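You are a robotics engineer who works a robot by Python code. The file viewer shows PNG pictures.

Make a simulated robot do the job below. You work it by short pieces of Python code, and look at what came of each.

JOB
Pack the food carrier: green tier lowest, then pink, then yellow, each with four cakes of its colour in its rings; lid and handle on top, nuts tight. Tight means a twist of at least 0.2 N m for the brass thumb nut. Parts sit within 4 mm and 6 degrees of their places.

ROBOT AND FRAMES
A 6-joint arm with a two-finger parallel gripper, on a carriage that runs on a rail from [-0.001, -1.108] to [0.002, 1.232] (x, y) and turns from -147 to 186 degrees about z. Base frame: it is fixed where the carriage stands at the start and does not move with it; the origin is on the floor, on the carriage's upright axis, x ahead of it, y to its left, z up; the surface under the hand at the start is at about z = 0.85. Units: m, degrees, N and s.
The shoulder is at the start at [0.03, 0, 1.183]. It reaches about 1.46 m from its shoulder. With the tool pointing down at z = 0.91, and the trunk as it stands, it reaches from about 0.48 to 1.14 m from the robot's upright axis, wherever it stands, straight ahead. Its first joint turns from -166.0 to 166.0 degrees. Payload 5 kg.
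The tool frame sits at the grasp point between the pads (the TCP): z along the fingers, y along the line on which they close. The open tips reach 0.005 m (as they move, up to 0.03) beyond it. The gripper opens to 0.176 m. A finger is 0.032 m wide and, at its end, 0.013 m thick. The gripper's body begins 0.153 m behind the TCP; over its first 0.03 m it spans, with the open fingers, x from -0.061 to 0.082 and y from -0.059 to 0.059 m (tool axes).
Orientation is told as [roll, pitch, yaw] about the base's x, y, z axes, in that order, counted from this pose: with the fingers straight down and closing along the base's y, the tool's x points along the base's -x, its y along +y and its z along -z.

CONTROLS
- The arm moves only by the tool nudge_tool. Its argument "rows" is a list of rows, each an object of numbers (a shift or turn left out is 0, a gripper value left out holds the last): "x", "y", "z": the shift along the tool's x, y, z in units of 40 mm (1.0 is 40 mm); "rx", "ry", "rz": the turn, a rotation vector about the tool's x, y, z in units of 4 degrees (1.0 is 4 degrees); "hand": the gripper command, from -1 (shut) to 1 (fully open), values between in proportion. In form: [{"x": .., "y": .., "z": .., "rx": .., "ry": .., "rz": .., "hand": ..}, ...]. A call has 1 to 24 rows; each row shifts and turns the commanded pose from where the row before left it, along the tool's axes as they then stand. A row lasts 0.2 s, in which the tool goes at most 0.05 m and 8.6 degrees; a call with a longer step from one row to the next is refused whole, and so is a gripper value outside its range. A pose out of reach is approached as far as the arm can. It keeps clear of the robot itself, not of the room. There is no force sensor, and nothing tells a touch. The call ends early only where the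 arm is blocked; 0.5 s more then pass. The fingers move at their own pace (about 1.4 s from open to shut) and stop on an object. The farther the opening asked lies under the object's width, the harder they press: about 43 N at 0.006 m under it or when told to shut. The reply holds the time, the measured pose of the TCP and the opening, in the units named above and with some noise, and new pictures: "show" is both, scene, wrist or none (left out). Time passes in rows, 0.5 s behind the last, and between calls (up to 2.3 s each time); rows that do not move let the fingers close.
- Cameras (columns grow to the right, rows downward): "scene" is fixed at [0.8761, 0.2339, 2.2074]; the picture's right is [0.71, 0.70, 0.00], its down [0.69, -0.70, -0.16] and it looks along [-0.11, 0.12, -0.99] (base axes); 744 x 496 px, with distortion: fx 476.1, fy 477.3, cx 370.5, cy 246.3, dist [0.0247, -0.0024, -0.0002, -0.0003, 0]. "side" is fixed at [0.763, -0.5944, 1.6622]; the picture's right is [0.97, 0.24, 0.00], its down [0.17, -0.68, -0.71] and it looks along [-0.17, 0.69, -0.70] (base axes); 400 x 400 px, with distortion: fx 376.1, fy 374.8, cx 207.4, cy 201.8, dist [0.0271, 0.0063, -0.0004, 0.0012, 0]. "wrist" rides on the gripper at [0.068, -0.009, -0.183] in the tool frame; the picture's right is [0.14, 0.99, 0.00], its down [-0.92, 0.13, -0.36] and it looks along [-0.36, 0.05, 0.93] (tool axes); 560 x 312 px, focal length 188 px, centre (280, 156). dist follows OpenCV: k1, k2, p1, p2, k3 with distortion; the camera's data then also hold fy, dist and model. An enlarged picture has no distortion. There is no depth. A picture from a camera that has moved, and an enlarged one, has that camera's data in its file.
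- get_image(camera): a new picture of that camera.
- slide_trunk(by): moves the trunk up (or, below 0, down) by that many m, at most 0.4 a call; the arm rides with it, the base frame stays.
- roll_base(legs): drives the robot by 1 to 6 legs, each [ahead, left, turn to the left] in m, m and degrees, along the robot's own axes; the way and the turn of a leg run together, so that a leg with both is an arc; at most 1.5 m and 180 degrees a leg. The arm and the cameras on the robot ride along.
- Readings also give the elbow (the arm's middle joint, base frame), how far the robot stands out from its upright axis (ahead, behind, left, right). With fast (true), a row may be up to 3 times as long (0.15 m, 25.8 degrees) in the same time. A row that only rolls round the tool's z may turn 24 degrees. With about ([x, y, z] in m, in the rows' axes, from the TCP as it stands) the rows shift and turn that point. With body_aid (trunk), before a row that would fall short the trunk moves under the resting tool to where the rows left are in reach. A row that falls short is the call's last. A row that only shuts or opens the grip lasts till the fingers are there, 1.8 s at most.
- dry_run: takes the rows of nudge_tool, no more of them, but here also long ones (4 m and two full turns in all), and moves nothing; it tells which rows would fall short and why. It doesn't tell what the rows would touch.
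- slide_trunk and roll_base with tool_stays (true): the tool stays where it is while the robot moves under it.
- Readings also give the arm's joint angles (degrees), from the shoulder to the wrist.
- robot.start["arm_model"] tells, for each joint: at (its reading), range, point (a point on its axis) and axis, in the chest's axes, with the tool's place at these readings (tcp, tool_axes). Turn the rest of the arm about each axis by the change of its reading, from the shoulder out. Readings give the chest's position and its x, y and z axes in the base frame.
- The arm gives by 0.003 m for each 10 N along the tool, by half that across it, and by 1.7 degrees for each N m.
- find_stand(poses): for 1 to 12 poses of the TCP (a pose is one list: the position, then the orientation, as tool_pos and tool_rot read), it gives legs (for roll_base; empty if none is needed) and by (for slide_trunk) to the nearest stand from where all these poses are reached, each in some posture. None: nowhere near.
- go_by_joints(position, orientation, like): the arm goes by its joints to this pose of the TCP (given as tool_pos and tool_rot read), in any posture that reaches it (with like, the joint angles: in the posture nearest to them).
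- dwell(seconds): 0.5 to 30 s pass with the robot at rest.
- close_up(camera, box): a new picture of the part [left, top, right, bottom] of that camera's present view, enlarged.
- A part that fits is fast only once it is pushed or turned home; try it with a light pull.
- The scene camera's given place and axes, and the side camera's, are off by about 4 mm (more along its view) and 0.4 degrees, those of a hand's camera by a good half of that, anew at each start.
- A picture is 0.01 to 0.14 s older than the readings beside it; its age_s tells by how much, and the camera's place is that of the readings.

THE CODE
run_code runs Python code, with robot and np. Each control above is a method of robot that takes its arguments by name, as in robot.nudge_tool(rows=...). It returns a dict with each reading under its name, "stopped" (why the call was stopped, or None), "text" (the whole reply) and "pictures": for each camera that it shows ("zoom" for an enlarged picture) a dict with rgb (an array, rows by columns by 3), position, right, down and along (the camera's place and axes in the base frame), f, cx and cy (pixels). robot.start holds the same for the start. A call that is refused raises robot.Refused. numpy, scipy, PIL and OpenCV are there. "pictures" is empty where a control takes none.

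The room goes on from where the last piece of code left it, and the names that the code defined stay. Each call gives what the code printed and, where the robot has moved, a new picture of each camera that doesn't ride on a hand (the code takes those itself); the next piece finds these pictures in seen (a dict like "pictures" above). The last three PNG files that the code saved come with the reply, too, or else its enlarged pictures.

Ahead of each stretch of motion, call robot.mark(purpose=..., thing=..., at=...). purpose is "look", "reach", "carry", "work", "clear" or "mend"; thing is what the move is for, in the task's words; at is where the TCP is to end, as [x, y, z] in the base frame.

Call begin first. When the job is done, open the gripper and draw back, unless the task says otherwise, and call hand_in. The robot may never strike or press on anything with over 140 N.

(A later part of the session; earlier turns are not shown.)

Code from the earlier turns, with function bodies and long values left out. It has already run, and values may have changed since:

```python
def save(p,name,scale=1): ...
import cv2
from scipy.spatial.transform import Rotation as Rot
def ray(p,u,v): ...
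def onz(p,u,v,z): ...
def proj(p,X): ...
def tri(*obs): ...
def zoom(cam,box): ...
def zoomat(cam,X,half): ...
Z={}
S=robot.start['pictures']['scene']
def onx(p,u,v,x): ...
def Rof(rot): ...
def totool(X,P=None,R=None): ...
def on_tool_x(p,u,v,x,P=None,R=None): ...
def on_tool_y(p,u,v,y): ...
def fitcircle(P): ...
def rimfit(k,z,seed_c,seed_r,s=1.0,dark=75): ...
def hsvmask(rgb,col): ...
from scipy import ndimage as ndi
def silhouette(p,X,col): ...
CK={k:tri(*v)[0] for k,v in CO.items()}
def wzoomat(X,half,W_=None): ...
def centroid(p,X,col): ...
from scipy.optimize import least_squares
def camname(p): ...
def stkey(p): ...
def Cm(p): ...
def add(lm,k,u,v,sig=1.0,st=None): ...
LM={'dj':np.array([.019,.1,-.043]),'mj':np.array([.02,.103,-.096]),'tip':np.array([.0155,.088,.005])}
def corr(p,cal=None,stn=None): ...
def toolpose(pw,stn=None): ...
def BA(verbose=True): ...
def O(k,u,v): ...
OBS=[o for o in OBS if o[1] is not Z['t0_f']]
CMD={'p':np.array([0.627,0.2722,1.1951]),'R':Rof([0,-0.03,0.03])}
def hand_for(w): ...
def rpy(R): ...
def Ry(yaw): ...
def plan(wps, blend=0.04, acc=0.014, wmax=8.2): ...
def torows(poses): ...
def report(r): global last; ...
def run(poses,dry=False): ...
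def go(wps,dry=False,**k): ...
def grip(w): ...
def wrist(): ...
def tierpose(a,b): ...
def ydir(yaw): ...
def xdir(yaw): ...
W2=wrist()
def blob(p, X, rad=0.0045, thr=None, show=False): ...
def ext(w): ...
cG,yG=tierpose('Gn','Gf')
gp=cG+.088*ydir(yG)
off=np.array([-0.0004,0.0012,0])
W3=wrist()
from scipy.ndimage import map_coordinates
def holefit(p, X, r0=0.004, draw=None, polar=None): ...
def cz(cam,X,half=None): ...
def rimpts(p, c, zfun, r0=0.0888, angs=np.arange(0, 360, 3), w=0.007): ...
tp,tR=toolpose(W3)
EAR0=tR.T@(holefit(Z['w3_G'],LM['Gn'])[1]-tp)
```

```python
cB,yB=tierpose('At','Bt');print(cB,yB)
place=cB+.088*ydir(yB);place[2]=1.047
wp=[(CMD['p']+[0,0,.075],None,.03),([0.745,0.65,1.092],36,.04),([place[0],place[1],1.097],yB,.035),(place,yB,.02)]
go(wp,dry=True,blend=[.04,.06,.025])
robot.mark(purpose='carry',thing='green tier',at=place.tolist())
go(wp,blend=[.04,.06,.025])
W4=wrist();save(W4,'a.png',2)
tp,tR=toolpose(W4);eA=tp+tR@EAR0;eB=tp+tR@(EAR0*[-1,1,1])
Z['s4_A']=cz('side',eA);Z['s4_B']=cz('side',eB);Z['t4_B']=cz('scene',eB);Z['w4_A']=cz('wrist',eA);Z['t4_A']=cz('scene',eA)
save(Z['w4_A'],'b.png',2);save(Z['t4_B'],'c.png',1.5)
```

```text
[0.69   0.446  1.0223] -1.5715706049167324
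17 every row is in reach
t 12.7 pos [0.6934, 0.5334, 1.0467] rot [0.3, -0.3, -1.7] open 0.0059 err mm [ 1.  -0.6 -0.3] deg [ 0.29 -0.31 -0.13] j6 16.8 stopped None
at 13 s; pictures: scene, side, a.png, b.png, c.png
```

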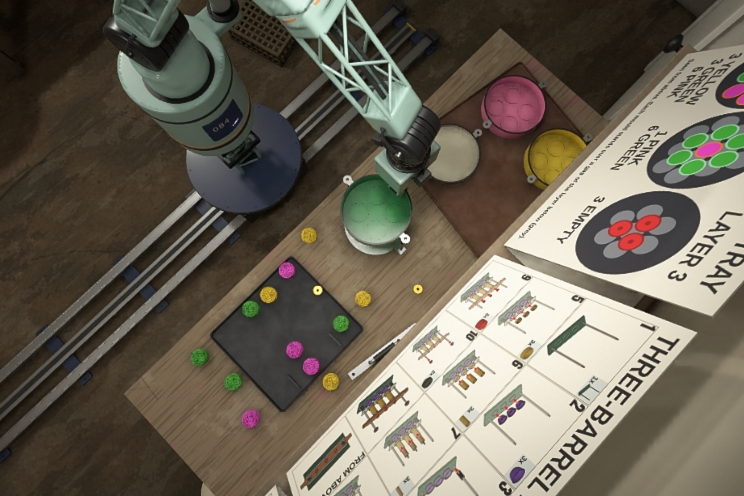

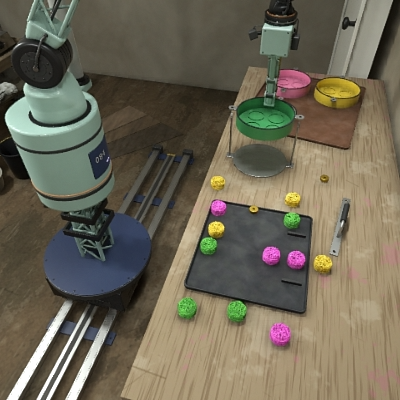

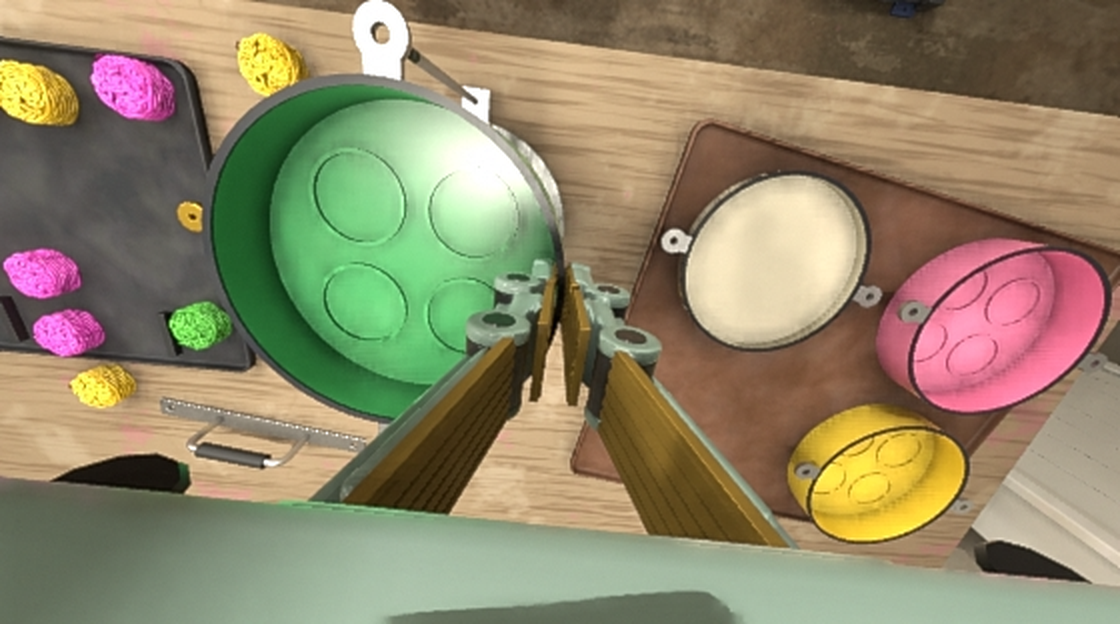

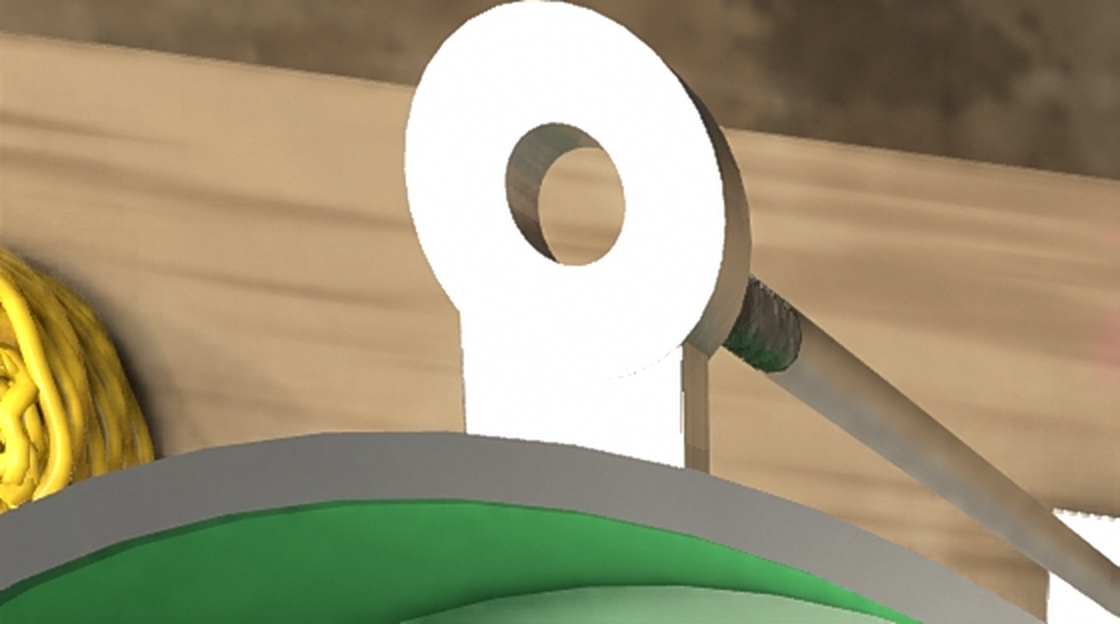

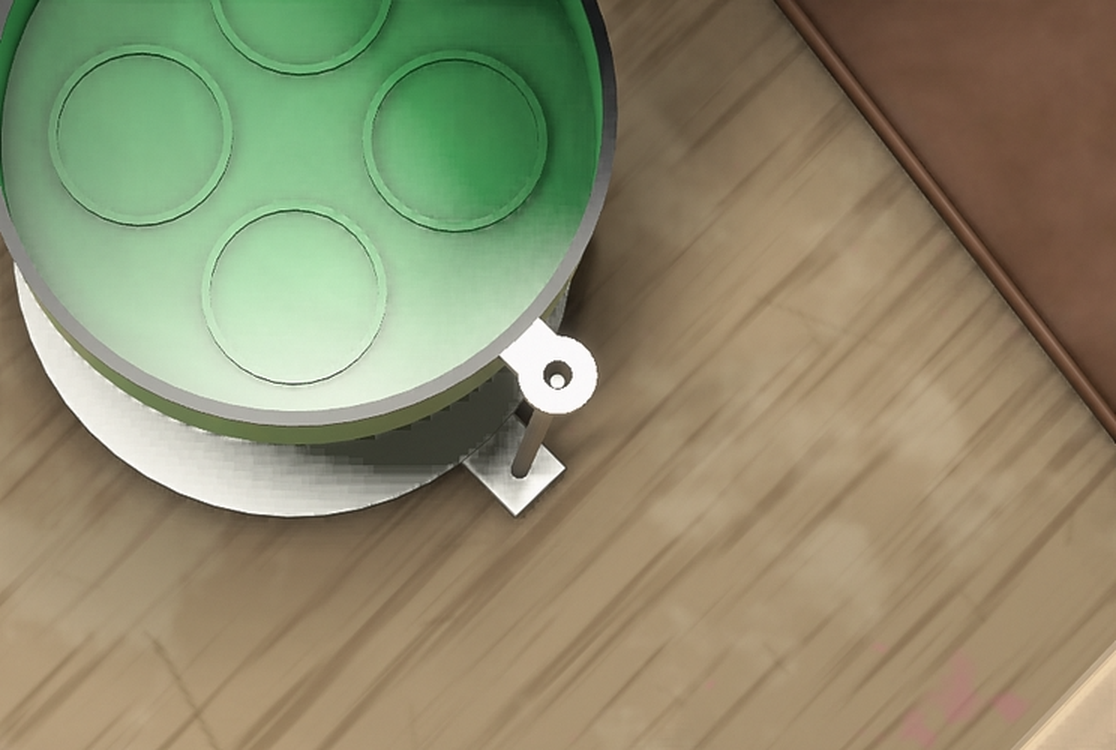

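```python
save(Z['s4_A'],'a.png',2);save(Z['s4_B'],'b.png',2);save(Z['t4_A'],'c.png',1.5)
def ears(ob,X0,it=3):
    X=np.array(X0,float)
    for i in range(it):
        hs=[holefit(p,X) for p in ob];X,e=tri(*[(corr(p),*h[0]) for p,h in zip(ob,hs)])
    return X,e,[(round(h[2]*1000,2),h[3]) for h in hs]
for k in('s4_A','t4_A','w4_A'):print(k,holefit(Z[k],eA-[0,0,.002]),proj(corr(Z[k]),LM['At']))
for k in('s4_B','t4_B'):print(k,holefit(Z[k],eB-[0,0,.002]),proj(corr(Z[k]),LM['Bt']))
```

```text
s4_A (array([200.0373, 199.5506]), array([0.5838, 0.45  , 1.0397]), np.float64(0.004155145592840015), 0.8166666666666667) [[198.4529 229.0484]]
t4_A (array([373.0217, 248.6534]), array([0.584 , 0.448 , 1.0397]), np.float64(0.004134511728456409), 0.9333333333333333) [[376.4265 258.8107]]
w4_A (array([282.7555,  97.5215]), array([0.5841, 0.4462, 1.0397]), np.float64(0.004155485317288391), 1.0) [[349.3979 134.8589]]
s4_B (array([199.2729, 201.4043]), array([0.7962, 0.4425, 1.041 ]), np.float64(0.004166609991542052), 0.7333333333333333) [[192.6308 231.7416]]
t4_B (array([371.887 , 249.9941]), array([0.7963, 0.4412, 1.041 ]), np.float64(0.004140222183442122), 1.0) [[371.2554 253.8999]]
at 13 s; pictures: a.png, b.png, c.png
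```

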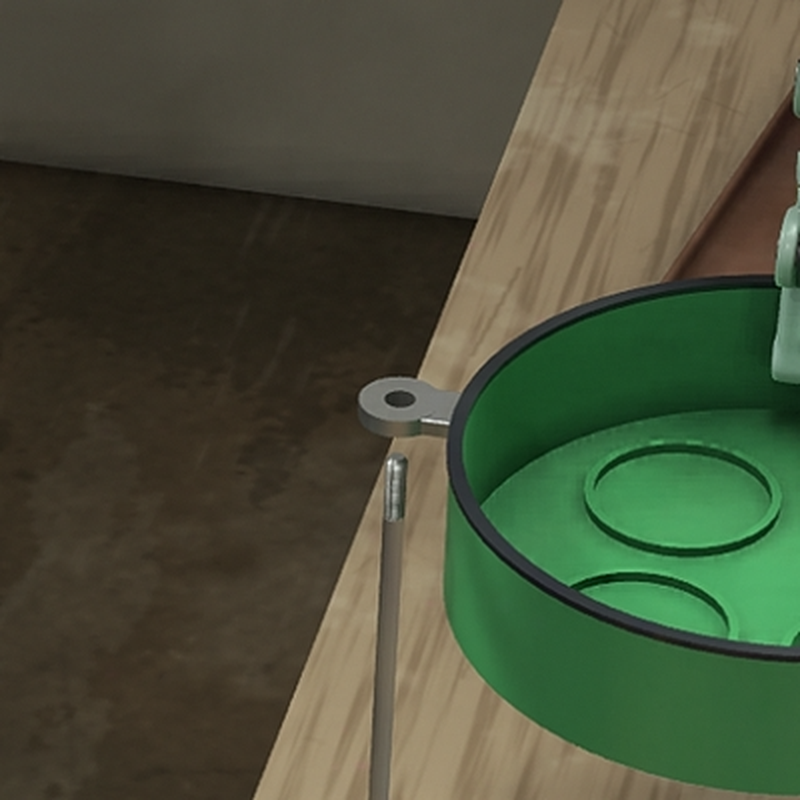

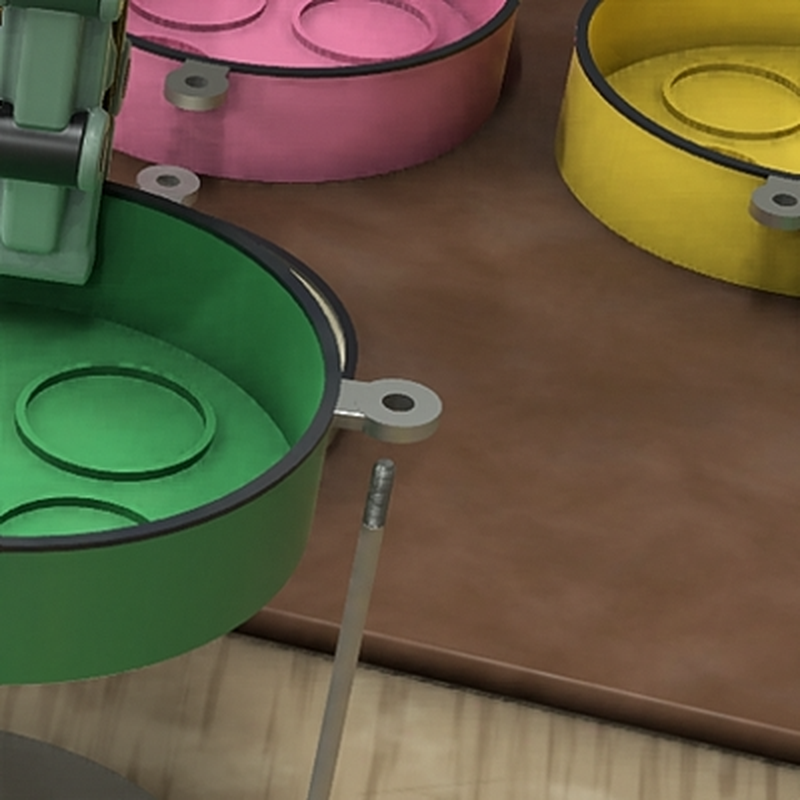

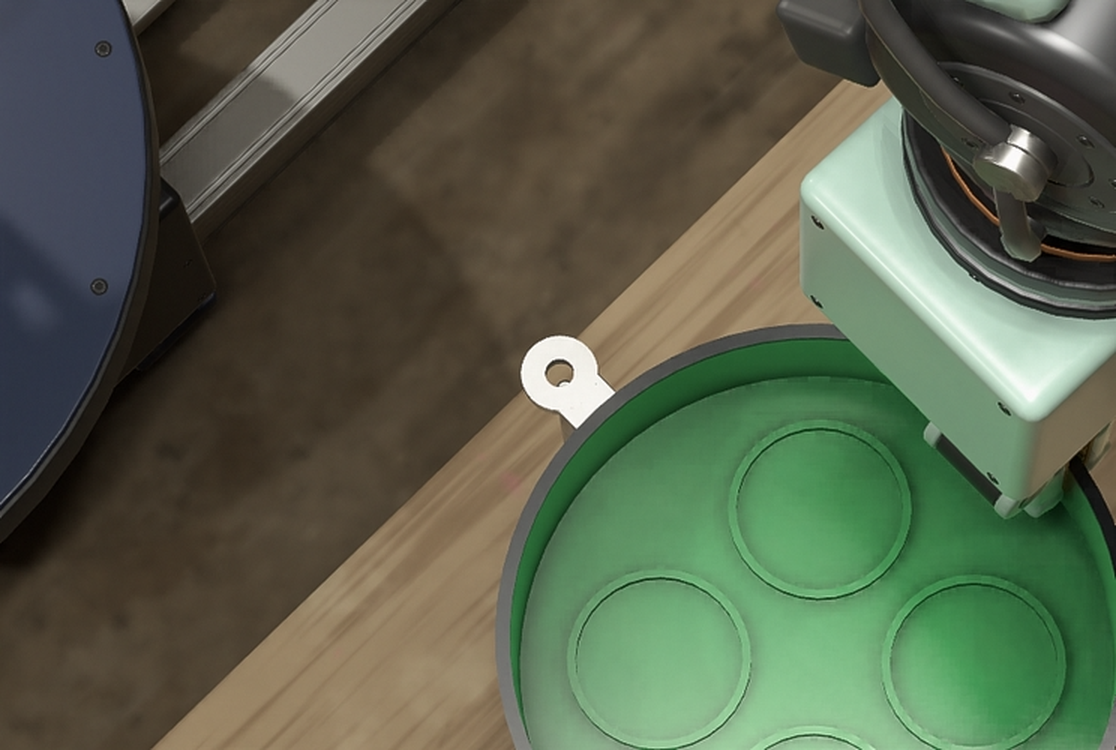

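```python
def rodref():
    return [tri(*[(corr(o[1]),o[2],o[3]) for o in OBS if o[0]==l and camname(o[1])!='wrist'])[0] for l in('At','Bt')]
rA,rB=rodref();print(rA,rB)
XA=ears([Z['s4_A'],Z['t4_A']],eA-[0,0,.002]);XB=ears([Z['s4_B'],Z['t4_B']],eB-[0,0,.002])
print(XA,(XA[0]-rA)*1000);print(XB,(XB[0]-rB)*1000)
print('wrist',(holefit(Z['w4_A'],XA[0])[1]-XA[0])*1000)
print('in tool',tR.T@(XA[0]-tp),tR.T@(XB[0]-tp))
Z['w4_f']=cz('wrist',LM['Af']);save(Z['w4_f'],'a.png',2);print(proj(corr(Z['w4_f']),LM['Af'])*2)
for l in('Ln','Lf','Pn','Yn'):
    p=cz('wrist',LM[l]);h=holefit(p,LM[l]);print(l,(h[1]-LM[l])*1000,h[2:]);Z['w4_'+l]=p
```

```text
[0.5839 0.4491 1.0221] [0.7957 0.4434 1.0221]
(array([0.5842, 0.4478, 1.041 ]), [0.1, 0.1], [(np.float64(4.15), 0.8), (np.float64(4.14), 0.95)]) [ 0.3536 -1.309  18.8834]
(array([0.7962, 0.4411, 1.0418]), [0.1, 0.1], [(np.float64(4.17), 0.7666666666666667), (np.float64(4.13), 0.9833333333333333)]) [ 0.5434 -2.2833 19.7086]
wrist [ 0.2105 -1.0001  0.    ]
in tool [ 0.1063 -0.0874  0.0052] [-0.1058 -0.0882  0.0056]
[[560.1266 312.443 ]]
Ln [-0.115  -0.3302  0.    ] (np.float64(0.004107638160948972), 0.9833333333333333)
Lf [-0.2254  0.3607  0.    ] (np.float64(0.004132309202932397), 0.9166666666666666)
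Pn [0.0756 0.5916 0.    ] (np.float64(0.004169879085508246), 0.9166666666666666)
Yn [0.316  0.2728 0.    ] (np.float64(0.004134586187615227), 0.8833333333333333)
at 13 s; pictures: a.png
```

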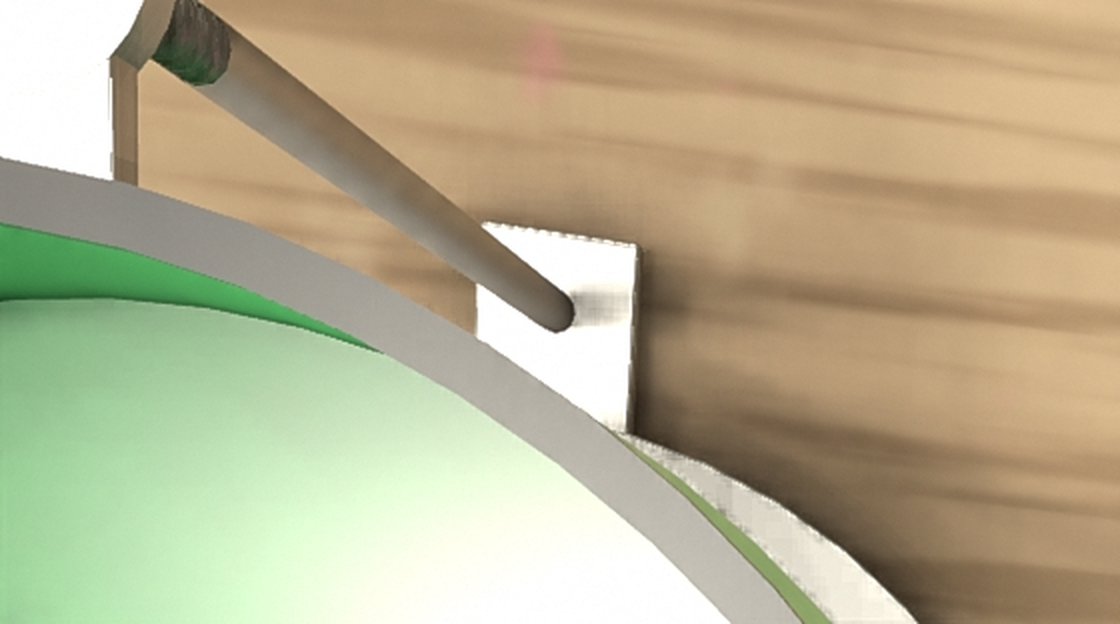

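```python
for l in('Ln','Lf','Pn','Yn'):
    p=Z['w4_'+l];h=holefit(p,LM[l]);OBS.append((l,p,*h[0],1.0,None))
add('Af','w4_f',556,312)
def correction(XA,XB):
    cm=(XA+XB)/2;cr=(rA+rB)/2
    dyaw=np.arctan2(*(rB-rA)[[1,0]])-np.arctan2(*(XB-XA)[[1,0]])
    dR=Rot.from_rotvec([0,0,dyaw]).as_matrix();d=cr-cm;d[2]=0
    p=cm+dR@(CMD['p']-cm)+d
    return p,dR@CMD['R'],cm[2]
def meas(eA,eB,show=False):
    pa=[cz('side',eA),cz('scene',eA)];pb=[cz('side',eB),cz('scene',eB)]
    a=ears(pa,eA);b=ears(pb,eB)
    print('A off mm',((a[0]-rA)*1000).round(2),a[1:]);print('B off mm',((b[0]-rB)*1000).round(2),b[1:])
    if show:
        f=lambda p,X:np.asarray(p['rgb'])[(lambda c:(slice(max(0,int(c[1])-100),max(0,int(c[1])-100)+200),slice(max(0,int(c[0])-100),max(0,int(c[0])-100)+200)))(proj(corr(p),X)[0])]
        im=np.vstack([np.hstack([f(pa[i],a[0]),f(pb[i],b[0])]) for i in(0,1)]);save({'rgb':im},'m.png',2)
    return a[0],b[0]
p,R,zc=correction(XA[0],XB[0]);p[2]-=.0095
robot.mark(purpose='carry',thing='green tier',at=p.tolist())
go([(p,R,.005)])
a,b=meas(rA+[0,0,.0095],rB+[0,0,.010],True)
```

```text
t 13.5 pos [0.692, 0.5367, 1.0368] rot [-0.1, -0.3, -1.1] open 0.0059 err mm [ 0.5  0.9 -0.7] deg [-0.11 -0.3   0.21] j6 17.1 stopped None
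A off mm [ 0.28 -0.05  9.71] ([0.1, 0.1], [(np.float64(4.16), 0.7333333333333333), (np.float64(4.17), 0.9666666666666667)])
B off mm [ 0.45  0.98 10.29] ([0.1, 0.1], [(np.float64(4.15), 0.8166666666666667), (np.float64(4.04), 0.8666666666666667)])
at 14 s; pictures: scene, side, m.png
```

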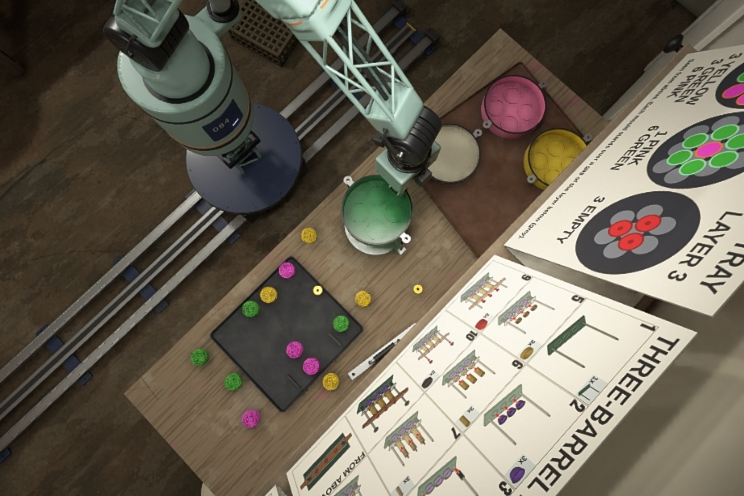

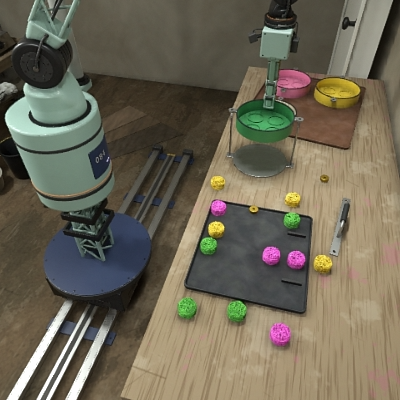

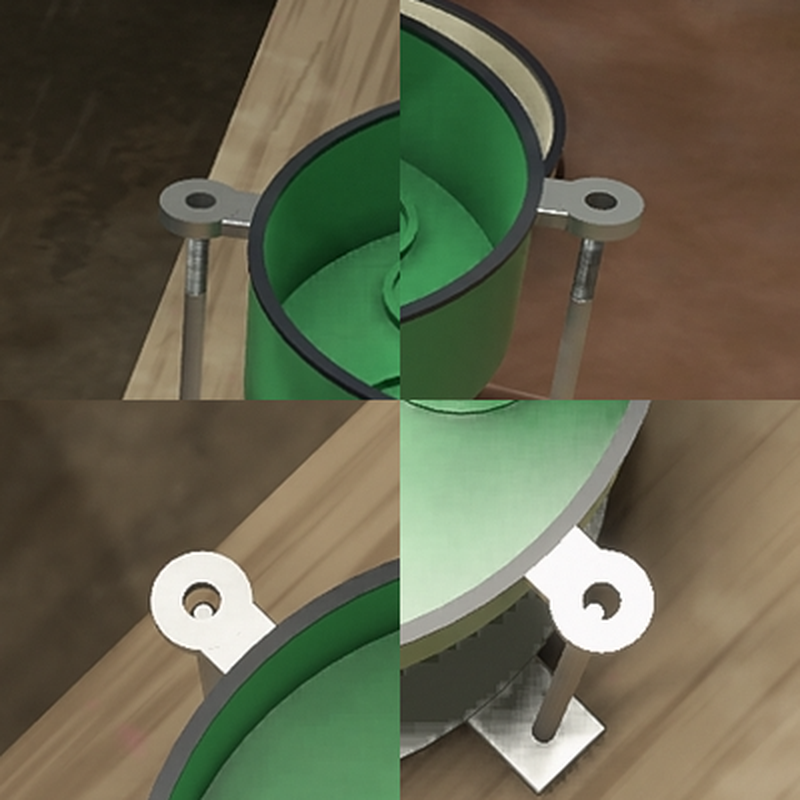

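```python
p=CMD['p']+[-.0002,0,-.02]
robot.mark(purpose='carry',thing='green tier',at=p.tolist())
go([(p,None,.004)])
def look2(zs,name='m.png',cams=('side','scene')):
    rows=[]
    for cam in cams:
        row=[]
        for X in(rA,rB):
            X=np.array([X[0],X[1],zs]);p=cz(cam,X);c=proj(corr(p),X)[0].astype(int)
            im=np.pad(np.asarray(p['rgb']),((130,130),(130,130),(0,0)));row.append(im[c[1]:c[1]+260,c[0]:c[0]+260])
        rows.append(np.hstack(row))
    save({'rgb':np.vstack(rows)},name,2)
look2(1.012)
```

```text
t 15.2 pos [0.6914, 0.5365, 1.0164] rot [-0.1, 0.1, -1.1] open 0.0059 err mm [ 0.1  0.7 -1.1] deg [-0.1   0.1   0.21] j6 17.0 stopped None
at 15 s; pictures: scene, side, m.png
```

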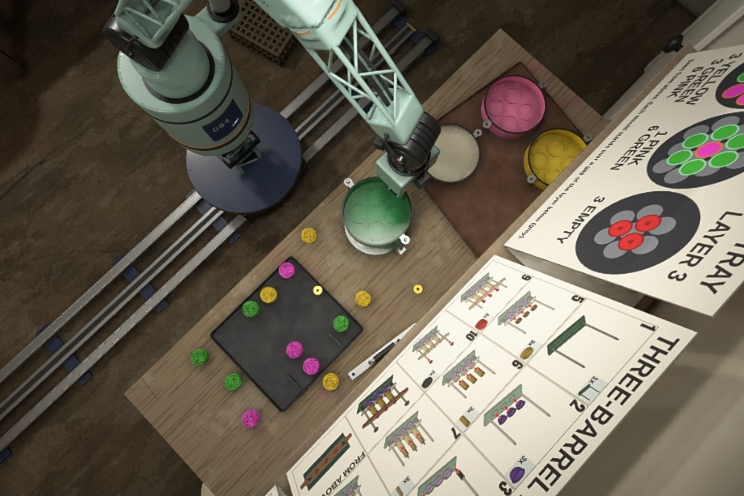

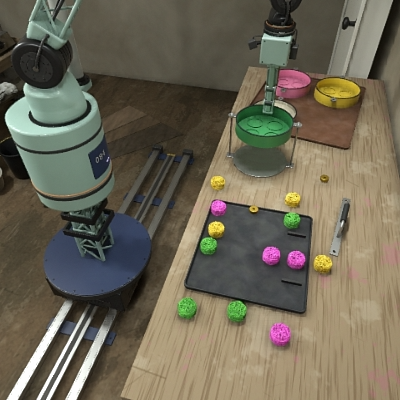

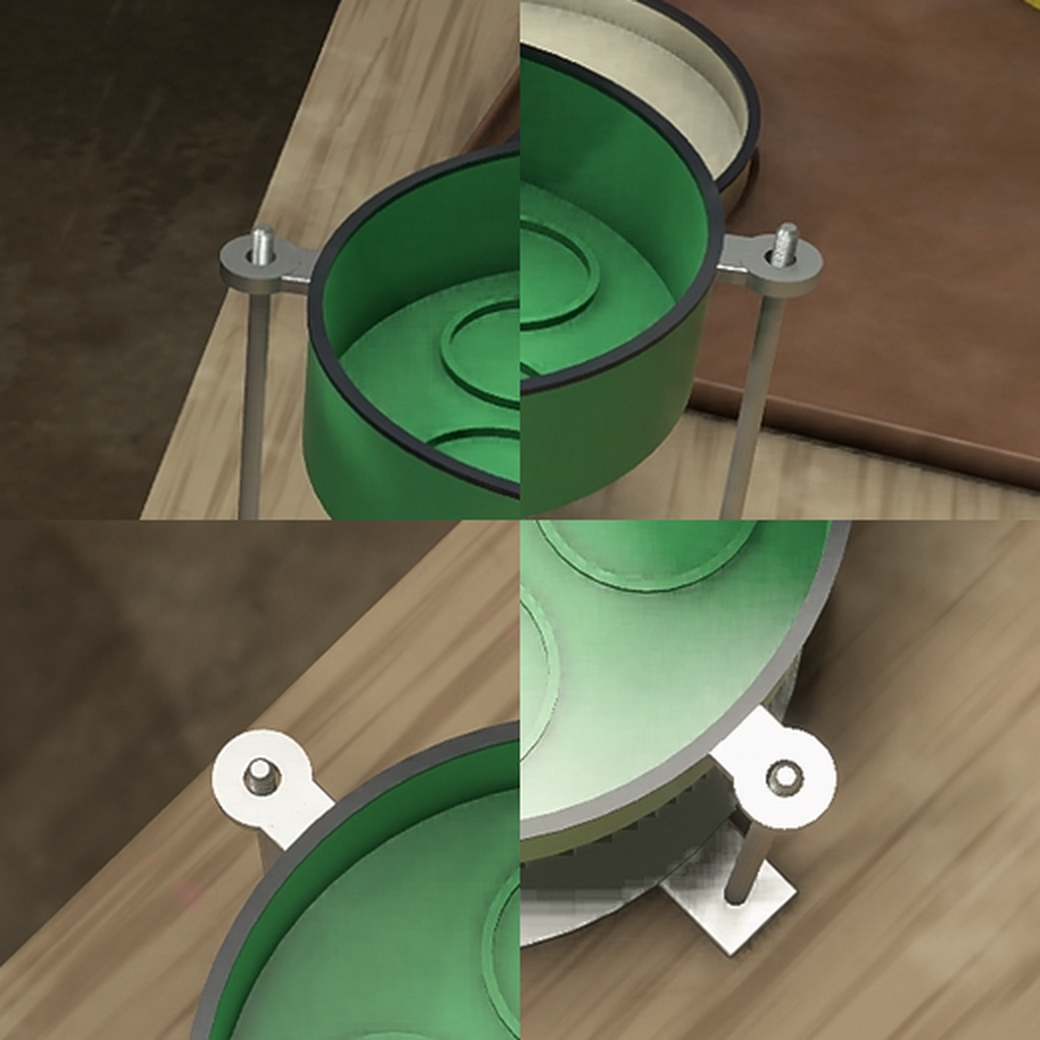

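```python
def oncyl(p,u,v,c,r,far=False):
    o,d=ray(corr(p),u,v);oc=o[:2]-np.array(c)[:2];a=d[:2]@d[:2];b=2*oc@d[:2];k=oc@oc-r*r
    t=(-b+(1 if far else -1)*np.sqrt(b*b-4*a*k))/(2*a);return o+t*d
BA(False)
cG=(LM['Gn']+LM['Gf'])/2;cL=(LM['Ln']+LM['Lf'])/2;cP=(LM['Pn']+LM['Pf'])/2;cY=(LM['Yn']+LM['Yf'])/2
print(cG,cL,cP,cY,LM['Af'],LM['At'],LM['Bt'])
print('green bottom',oncyl(*O('s_green',440,608),cG,.091),'rim outer top',oncyl(*O('s_green',400,185),cG,.091,True),'floor',oncyl(*O('s_green',330,294),cG,.0866,True))
print('lid bottom',oncyl(*O('s_lid',430,559),cL,.091),'rim top',oncyl(*O('s_lid',370,226),cL,.091,True),'floor',oncyl(*O('s_lid',380,266),cL,.0866,True))
print('pink bottom',oncyl(*O('s_lid',620,216),cP,.091))
rA,rB=rodref();print(rA,rB)
```

```text
[0.9004 0.7143 0.8965] [0.6989 0.747  0.8708] [0.7368 0.9802 0.8966] [0.9384 0.9473 0.8965] [0.584  0.4487 0.8546] [0.584  0.4488 1.0226] [0.7959 0.443  1.0226]
green bottom [0.9243 0.6265 0.8548] rim outer top [0.8991 0.8053 0.8964] floor [0.885  0.7995 0.8567]
lid bottom [0.721  0.6587 0.8546] rim top [0.6775 0.8354 0.8702] floor [0.683  0.8321 0.8573]
pink bottom [0.7611 0.8925 0.8543]
[0.5839 0.449  1.0223] [0.7956 0.4433 1.0223]
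at 15 s; pictures: none, as the robot has not moved
```

```python
def ctri(*obs): return tri(*[(corr(p),u,v) for p,u,v in obs])
print('bar',ctri(O('t_handle',88,248),O('s_nuts',384,676)),ctri(O('t_handle',197,360),O('s_nuts',541,703)))
print('rim corner',ctri(O('t_handle',381,215),O('s_nuts',583,549)))
print('tray corners',[onz(corr(S),u,v,.859) for u,v in[(291,257),(362,328),(283,411),(211,334)]])
p=CMD['p'].copy();p[2]=.9015
robot.mark(purpose='carry',thing='green tier',at=p.tolist())
go([(p+[0,0,.012],None,.02),(p,None,.005)],blend=0)
look2(.89)
W5=wrist();save(W5,'a.png',2)
```

```text
bar (array([0.8159, 0.1343, 0.8609]), [0.3, 0.3]) (array([0.8645, 0.134 , 0.862 ]), [0.0, 0.0])
rim corner (array([0.8739, 0.2053, 0.8613]), [0.0, 0.0])
tray corners [array([0.5859, 0.205 , 0.859 ]), array([0.8719, 0.2056, 0.859 ]), array([ 0.8747, -0.1025,  0.859 ]), array([ 0.5831, -0.1011,  0.859 ])]
t 17.5 pos [0.6913, 0.5359, 0.901] rot [-0.4, 0.2, -1.2] open 0.0059 err mm [-0.   0.1 -0.5] deg [-0.4   0.21  0.11] j6 17.8 stopped None
at 17 s; pictures: scene, side, m.png, a.png
```

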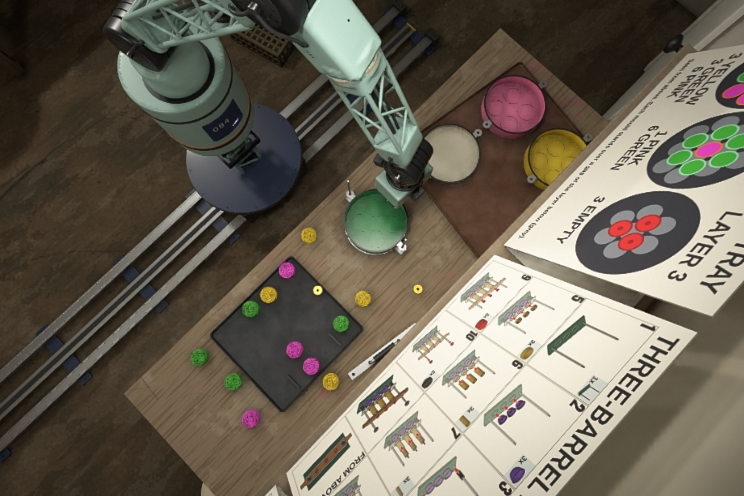

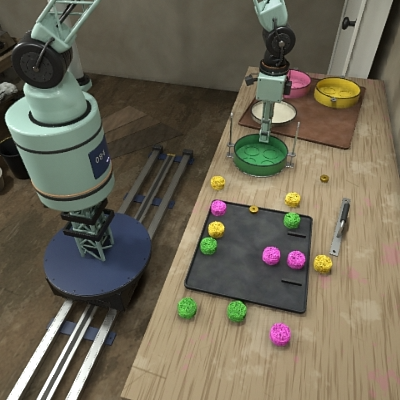

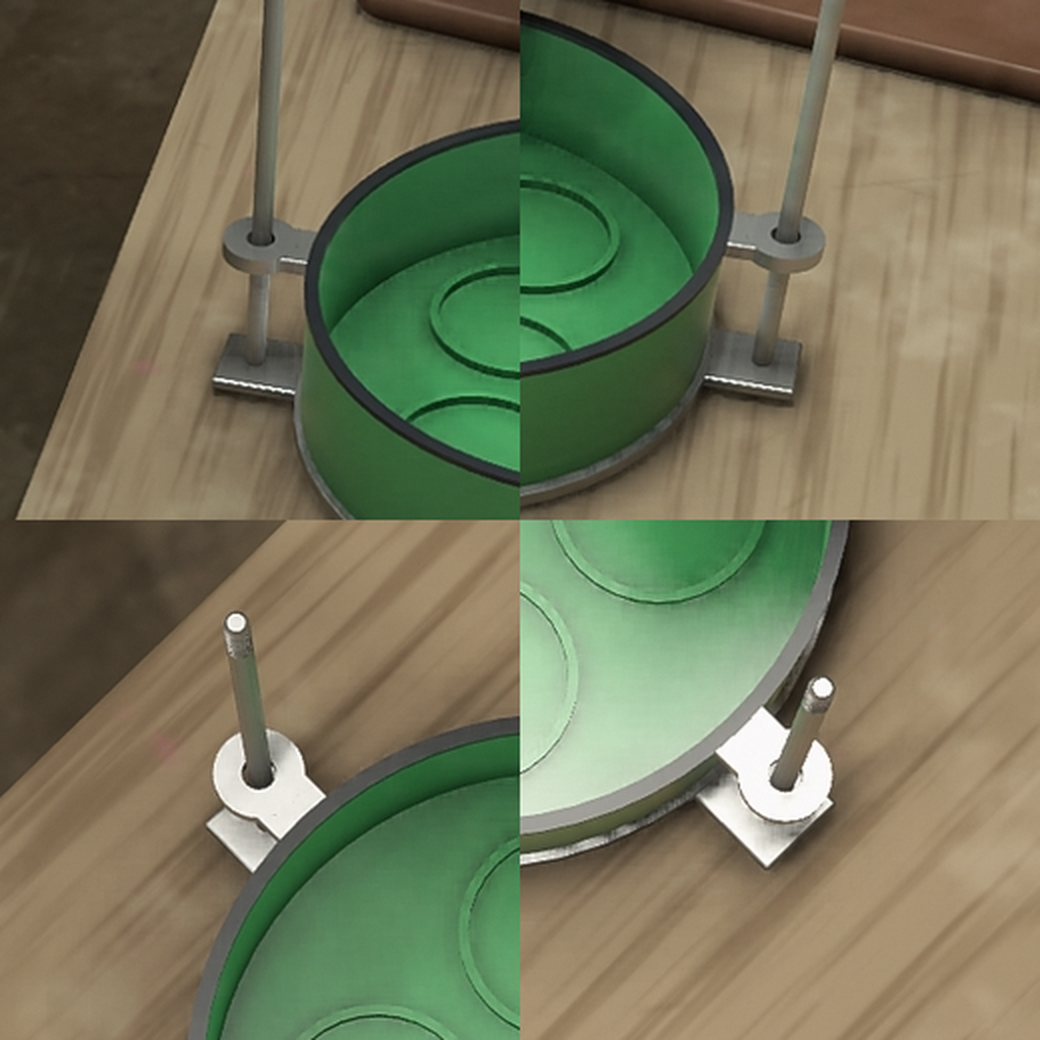

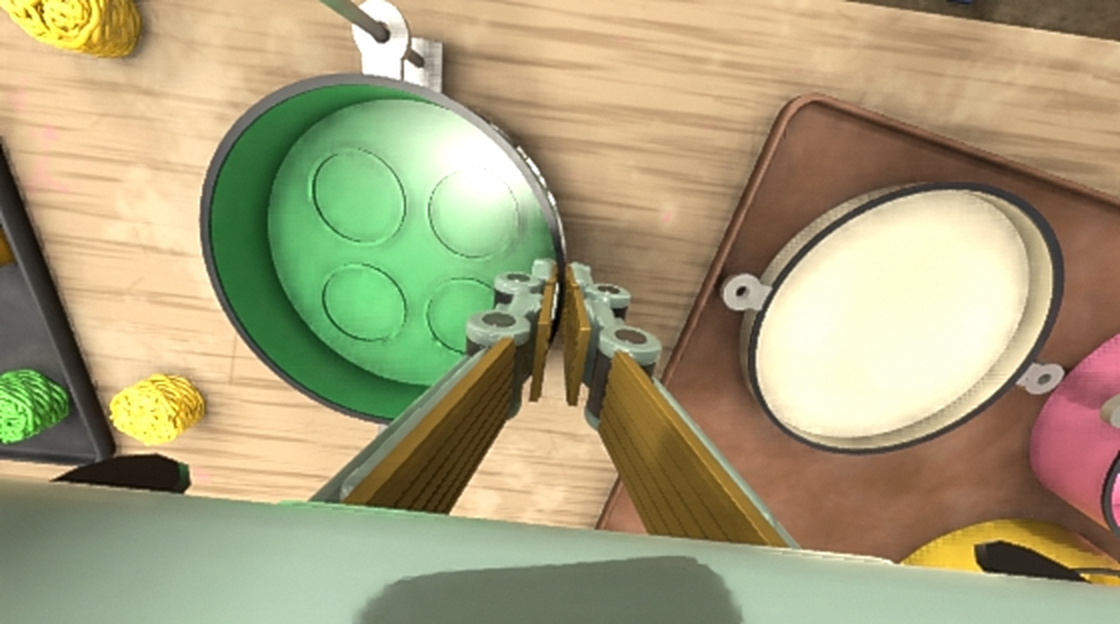

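```python
CAKE={k:LM[k].copy() for k in CK};left=set(CAKE)
ZT=0.8488;ZB=0.8549
def surf(k): return ZB if k in('g1','g2','p1','p2','p3','y3') else ZT
def segpts(a,b,n=80): return np.linspace(a,b,n)
TC=[(.5845,.205),(.873,.2055),(.874,-.1025),(.583,-.1015)]
bar2=[onz(corr(S),u,v,.8615)[:2] for u,v in[(290,375),(298,387)]]
LOW=np.vstack([segpts(TC[i],TC[(i+1)%4]) for i in range(4)]+[segpts((.816,.130),(.8645,.130)),segpts(*bar2)])
def rectdist(pts,c,yaw,y0,y1,hw):
    q=np.atleast_2d(pts)[:,:2]-np.array(c)[:2];a=np.abs(q@xdir(yaw)[:2]);b=np.abs(q@ydir(yaw)[:2])
    return np.hypot(np.maximum(a-hw,0),np.maximum(np.maximum(y0-b,b-y1),0)).min()
def pickclear(k,yaw,w=.056):
    c=CAKE[k];d=[rectdist(LOW,c,yaw,.02,w/2+.013,.016)-.004+(.001 if surf(k)==ZB else 0)]
    d+=[rectdist(CAKE[j],c,yaw,.02,w/2+.017,.016)-.023 for j in left if j!=k]
    d+=[rectdist(LM[n],c,yaw,.02,w/2+.015,.016)-.014 for n in('N1','N2')]
    d+=[rectdist(segpts(LM['Hn']-[.002,.014,0],LM['Hf']),c,yaw,.02,w/2+.015,.016)-.012]
    return min(d)
for k in sorted(CAKE):print(k,CAKE[k],[int(pickclear(k,y)*1000) for y in range(-90,91,15)])
def rodclear(poses,w0=.06):
    m=1
    for p,R,h in poses:
        if p[2]-.031>1.025:continue
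        yaw=rpy(R)[2];m=min(m,rectdist(np.array([rA,rB]),p,yaw,0,.06,.021)-.003)
    return round(m*1000)
def ring(sx,sy): return cB+.0326*(sx*xdir(yB)+sy*ydir(yB))
cB,yB=tierpose('At','Bt');print(cB,yB)
TIPH=.008
def pickwp(k,yaw,zs,w0=None):
    c=CAKE[k];g=np.array([c[0],c[1],surf(k)+TIPH+.0302]);p=CMD['p']
    mid=np.array([np.clip(p[0]+.25*(c[0]-p[0]),.655,.725),.35,zs])
    y0=rpy(CMD['R'])[2];f=(p[1]-.35)/(p[1]-c[1])
    return [([p[0],p[1],zs],None,.03,w0),(mid,y0+(yaw-y0)*min(f,.35),.048,.058),(g+[0,0,.045],yaw,.048),(g,yaw,.018)],g
wp,g=pickwp('g1',80,.955);ps=plan(wp,blend=[.025,.06,.025]);print(len(ps),rodclear(ps))
```

```text
g1 [0.8221 0.1732 0.8663] [6, 3, -3, -3, -3, -3, -3, -3, -3, -3, -3, 3, 6]
g2 [0.6128 0.0246 0.8663] [-3, -3, -3, -3, -7, -6, -6, -8, -3, -3, -3, -3, -3]
g3 [ 0.7228 -0.1443  0.8603] [22, 12, 4, -1, -4, -4, -2, -4, -4, -1, 4, 12, 22]
g4 [ 0.6079 -0.1651  0.8604] [43, 33, 25, 19, 16, 15, 18, 15, 16, 19, 25, 35, 43]
p1 [0.6069 0.1706 0.8664] [-3, -3, -3, -3, -3, -3, -3, -3, -3, -3, -3, -3, -3]
p2 [0.7808 0.0333 0.8663] [-3, -5, -4, 4, 15, 22, 25, 21, 17, 7, -2, -6, -3]
p3 [0.8449 0.0352 0.8663] [-3, -5, -4, -3, -3, 0, 9, 0, -3, -3, -3, -6, -3]
p4 [ 0.8268 -0.1761  0.8603] [38, 39, 35, 29, 26, 26, 28, 26, 26, 29, 35, 40, 38]
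y1 [0.5789 0.2842 0.8602] [59, 58, 51, 41, 33, 31, 34, 32, 31, 34, 40, 49, 59]
y2 [0.8173 0.2653 0.8603] [39, 29, 21, 15, 12, 12, 14, 12, 12, 15, 21, 29, 39]
y3 [0.6199 0.0866 0.8664] [-3, -3, -3, -3, -7, -6, -6, -8, -1, -3, -3, -3, -3]
y4 [0.913  0.0432 0.8602] [-4, -4, -4, -4, -4, -6, 0, 9, 1, -4, -4, -4, -4]
[0.6899 0.4459 1.0226] -1.5563288047075077
17 62
at 17 s; pictures: none, as the robot has not moved
```

```python
def tiph(k): return .010 if surf(k)==ZB else .008
def pickclear(k,yaw,w=.056):
    c=CAKE[k];d=[rectdist(LOW,c,yaw,.02,w/2+.013,.016)-.004] if surf(k)==ZT else [1]
    d+=[rectdist(CAKE[j],c,yaw,.02,w/2+.017,.016)-.023 for j in left if j!=k]
    d+=[rectdist(LM[n],c,yaw,.02,w/2+.015,.016)-.014 for n in('N1','N2')]
    d+=[rectdist(segpts(LM['Hn']-[.002,.014,0],LM['Hf']),c,yaw,.02,w/2+.015,.016)-.012]
    return min(d)
for k in('g1','g2'):print(k,[int(pickclear(k,y)*1000) for y in range(-90,91,15)])
def pickwp(k,yaw,zs,w0=None):
    c=CAKE[k];g=np.array([c[0],c[1],surf(k)+tiph(k)+.0302]);p=CMD['p']
    mid=np.array([np.clip(p[0]+.25*(c[0]-p[0]),.655,.725),.35,zs])
    y0=rpy(CMD['R'])[2];f=(p[1]-.35)/(p[1]-c[1])
    return [([p[0],p[1],zs],None,.03,w0),(mid,y0+(yaw-y0)*min(f,.35),.048,.058),(g+[0,0,.045],yaw,.048),(g,yaw,.018)],g
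robot.mark(purpose='clear',thing='green tier',at=(CMD['p']+[0,0,.054]).tolist())
grip(.02)
wp,g=pickwp('g1',43.4,.955);ps=plan(wp,blend=[.025,.06,.025]);print(len(ps),rodclear(ps))
robot.mark(purpose='reach',thing='green cake',at=g.tolist())
run(ps)
W6=wrist();save(W6,'a.png',2)
Z['w6']=cz('wrist',CAKE['g1'],50);save(Z['w6'],'b.png',2)
Z['t6']=cz('scene',[cB[0],cB[1],.87]);save(Z['t6'],'c.png',1.5)
```

```text
g1 [54, 51, 43, 32, 24, 21, 24, 22, 22, 28, 38, 48, 54]
g2 [24, 19, 11, 0, -7, -6, -6, -8, -1, 9, 18, 23, 24]
t 18.0 pos [0.6913, 0.5359, 0.901] rot [-0.2, -0.1, -1.2] open 0.0199 err mm [-0.   0.1 -0.5] deg [-0.2  -0.1   0.11] j6 17.1 stopped None
15 63
t 21.4 pos [0.8228, 0.1726, 0.8935] rot [0.2, 0.0, 43.5] open 0.058 err mm [ 0.7 -0.6 -1.6] deg [0.15 0.14 0.1 ] j6 -56.4 stopped None
at 22 s; pictures: scene, side, a.png, b.png, c.png
```

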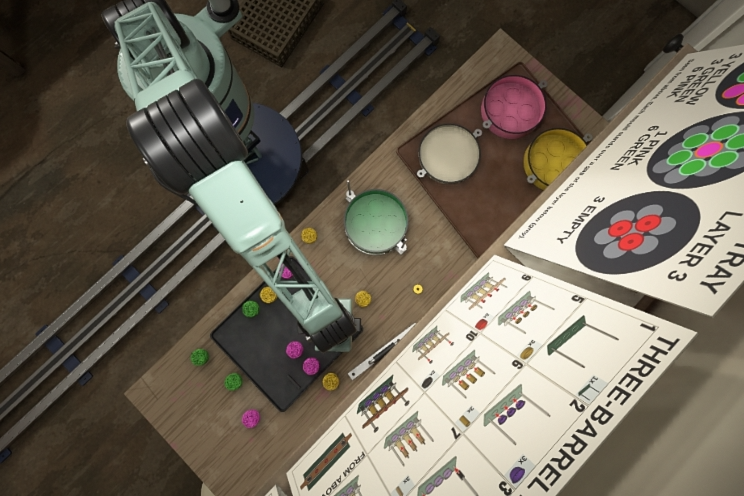

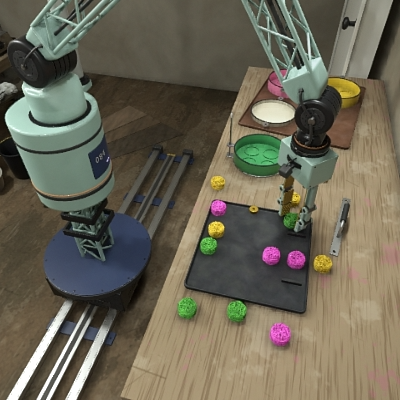

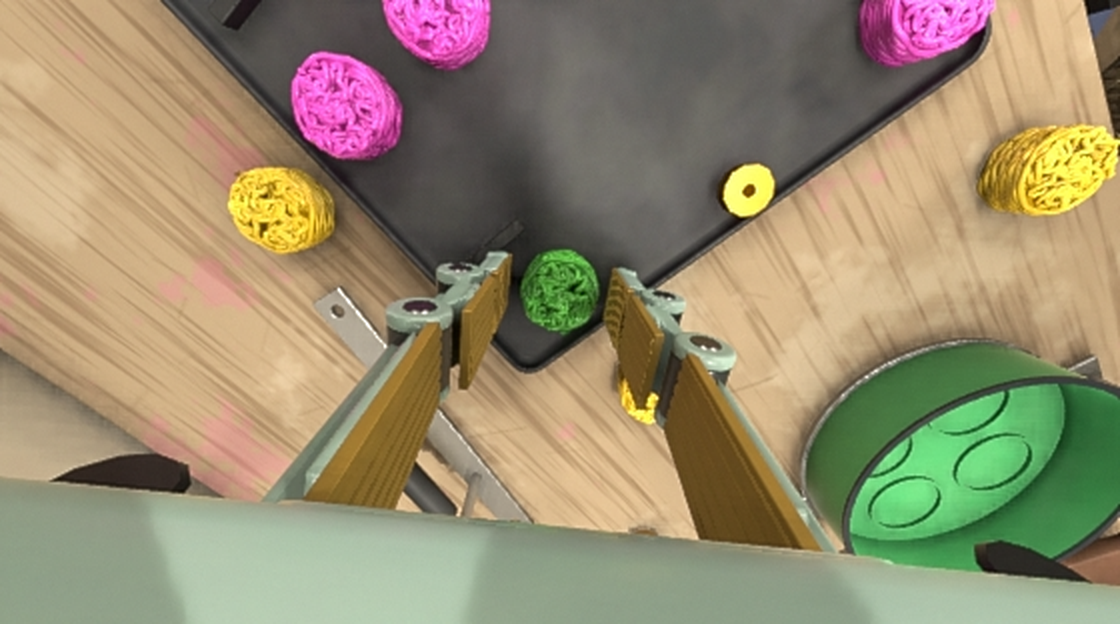

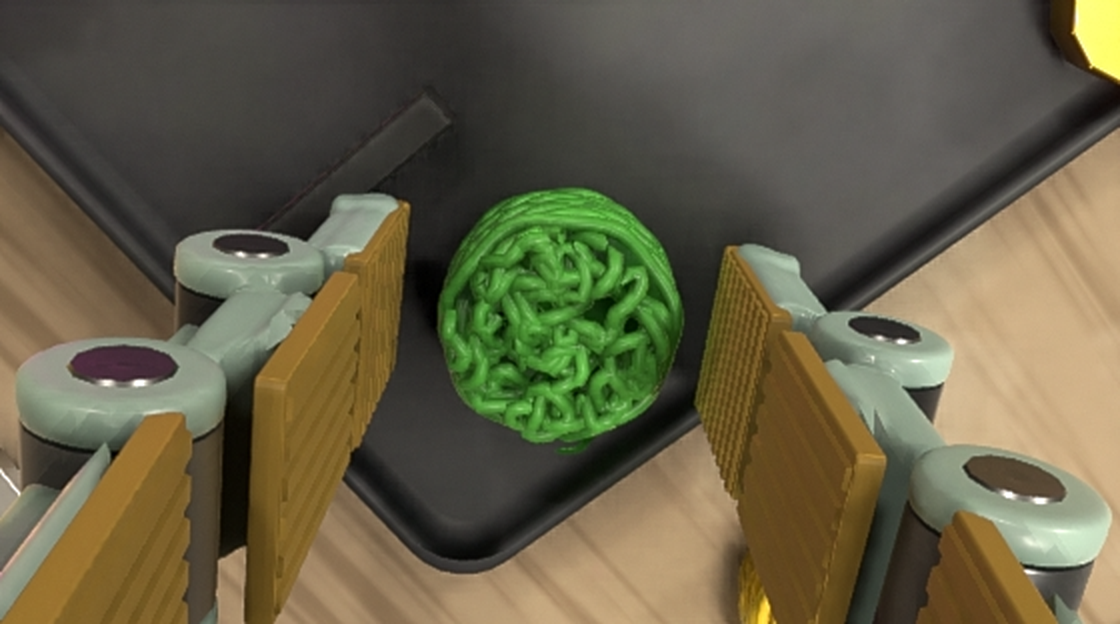

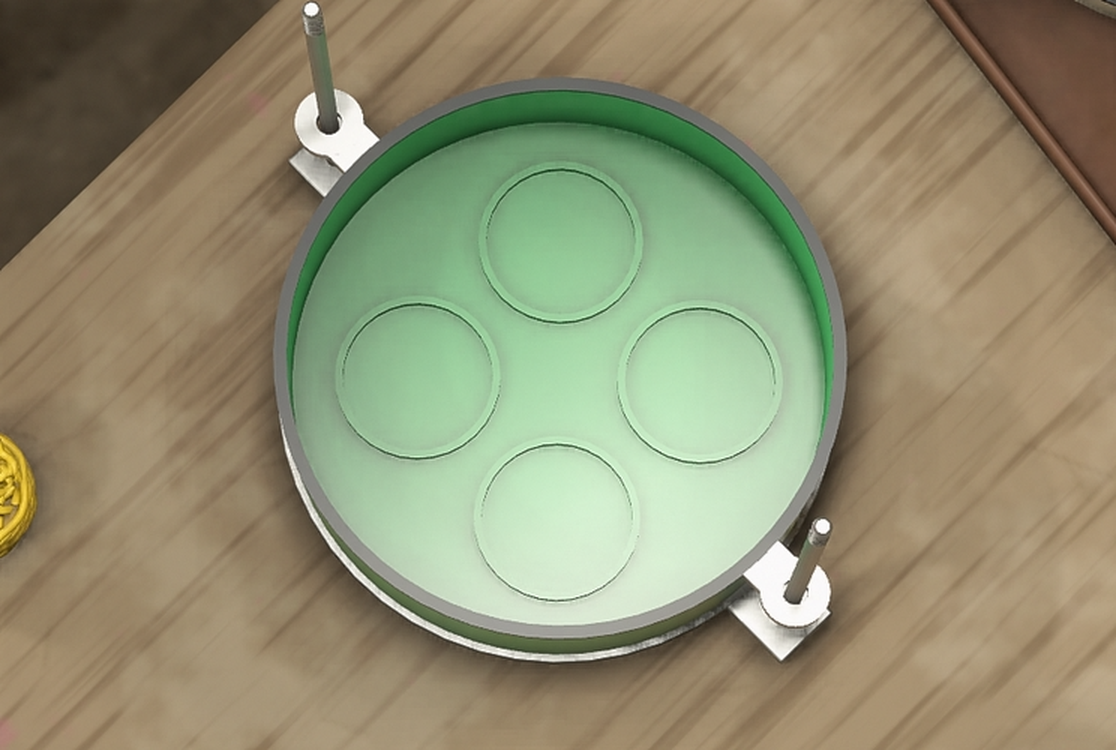

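```python
q=corr(Z['t6'])
for s,(u,v) in {(-1,1):(561,242),(-1,-1):(418,377),(1,1):(699,382),(1,-1):(557,522)}.items():
    print(s,((onz(q,u/1.5,v/1.5,.8595)-ring(*s))*1000)[:2])
print(proj(q,[rA,rB])*1.5)
for n in('N1','Hn'):
    p=cz('wrist',LM[n]);h=holefit(p,LM[n],.004 if n=='Hn' else .0035);print(n,(h[1]-LM[n])*1000,h[2:]);OBS.append((n,p,*h[0],1.0,None))
def cakeoff(k,pw=None):
    # offset of the cake from the tool axis, by its outline in the wrist camera
    pw=pw or wrist();tp,tR=toolpose(pw);zc=CAKE[k][2] if k in left else None
    X=tp+tR@[0,0,HOLD];p=cz('wrist',X,40);q=corr(p)
    m=silhouette(q,X,k[0]) if k[0]!='y' else None
    return p,q,X,m,tp,tR
HOLD=0.8935-0.8663
robot.mark(purpose='reach',thing='green cake',at=CMD['p'].tolist())
grip(.040)
p,q,X,m,tp,tR=cakeoff('g1');c=np.array(ndi.center_of_mass(m))[::-1]+.5
print('off in tool',tR.T@(onz(q,*c,X[2])-tp)*1000);save(p,'a.png',2)
```

```text
(-1, 1) [-0.3669  0.6294]
(-1, -1) [-0.179   0.8058]
(1, 1) [-0.6448  0.5489]
(1, -1) [0.6053 0.1314]
[[311.2558   8.6255]
 [821.8976 525.0896]]
N1 [ 0.3215 -0.006   0.    ] (np.float64(0.0036991101749586155), 0.8333333333333334)
Hn [1.3619 0.0814 0.    ] (np.float64(0.00466272317852769), 0.95)
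t 22.3 pos [0.8229, 0.1726, 0.8939] rot [0.0, -0.1, 43.6] open 0.0435 err mm [ 0.8 -0.6 -1.2] deg [ 0.07 -0.07  0.2 ] j6 -56.3 stopped None
off in tool [-0.5863  0.2937 27.2064]
at 22 s; pictures: scene, side, a.png
```

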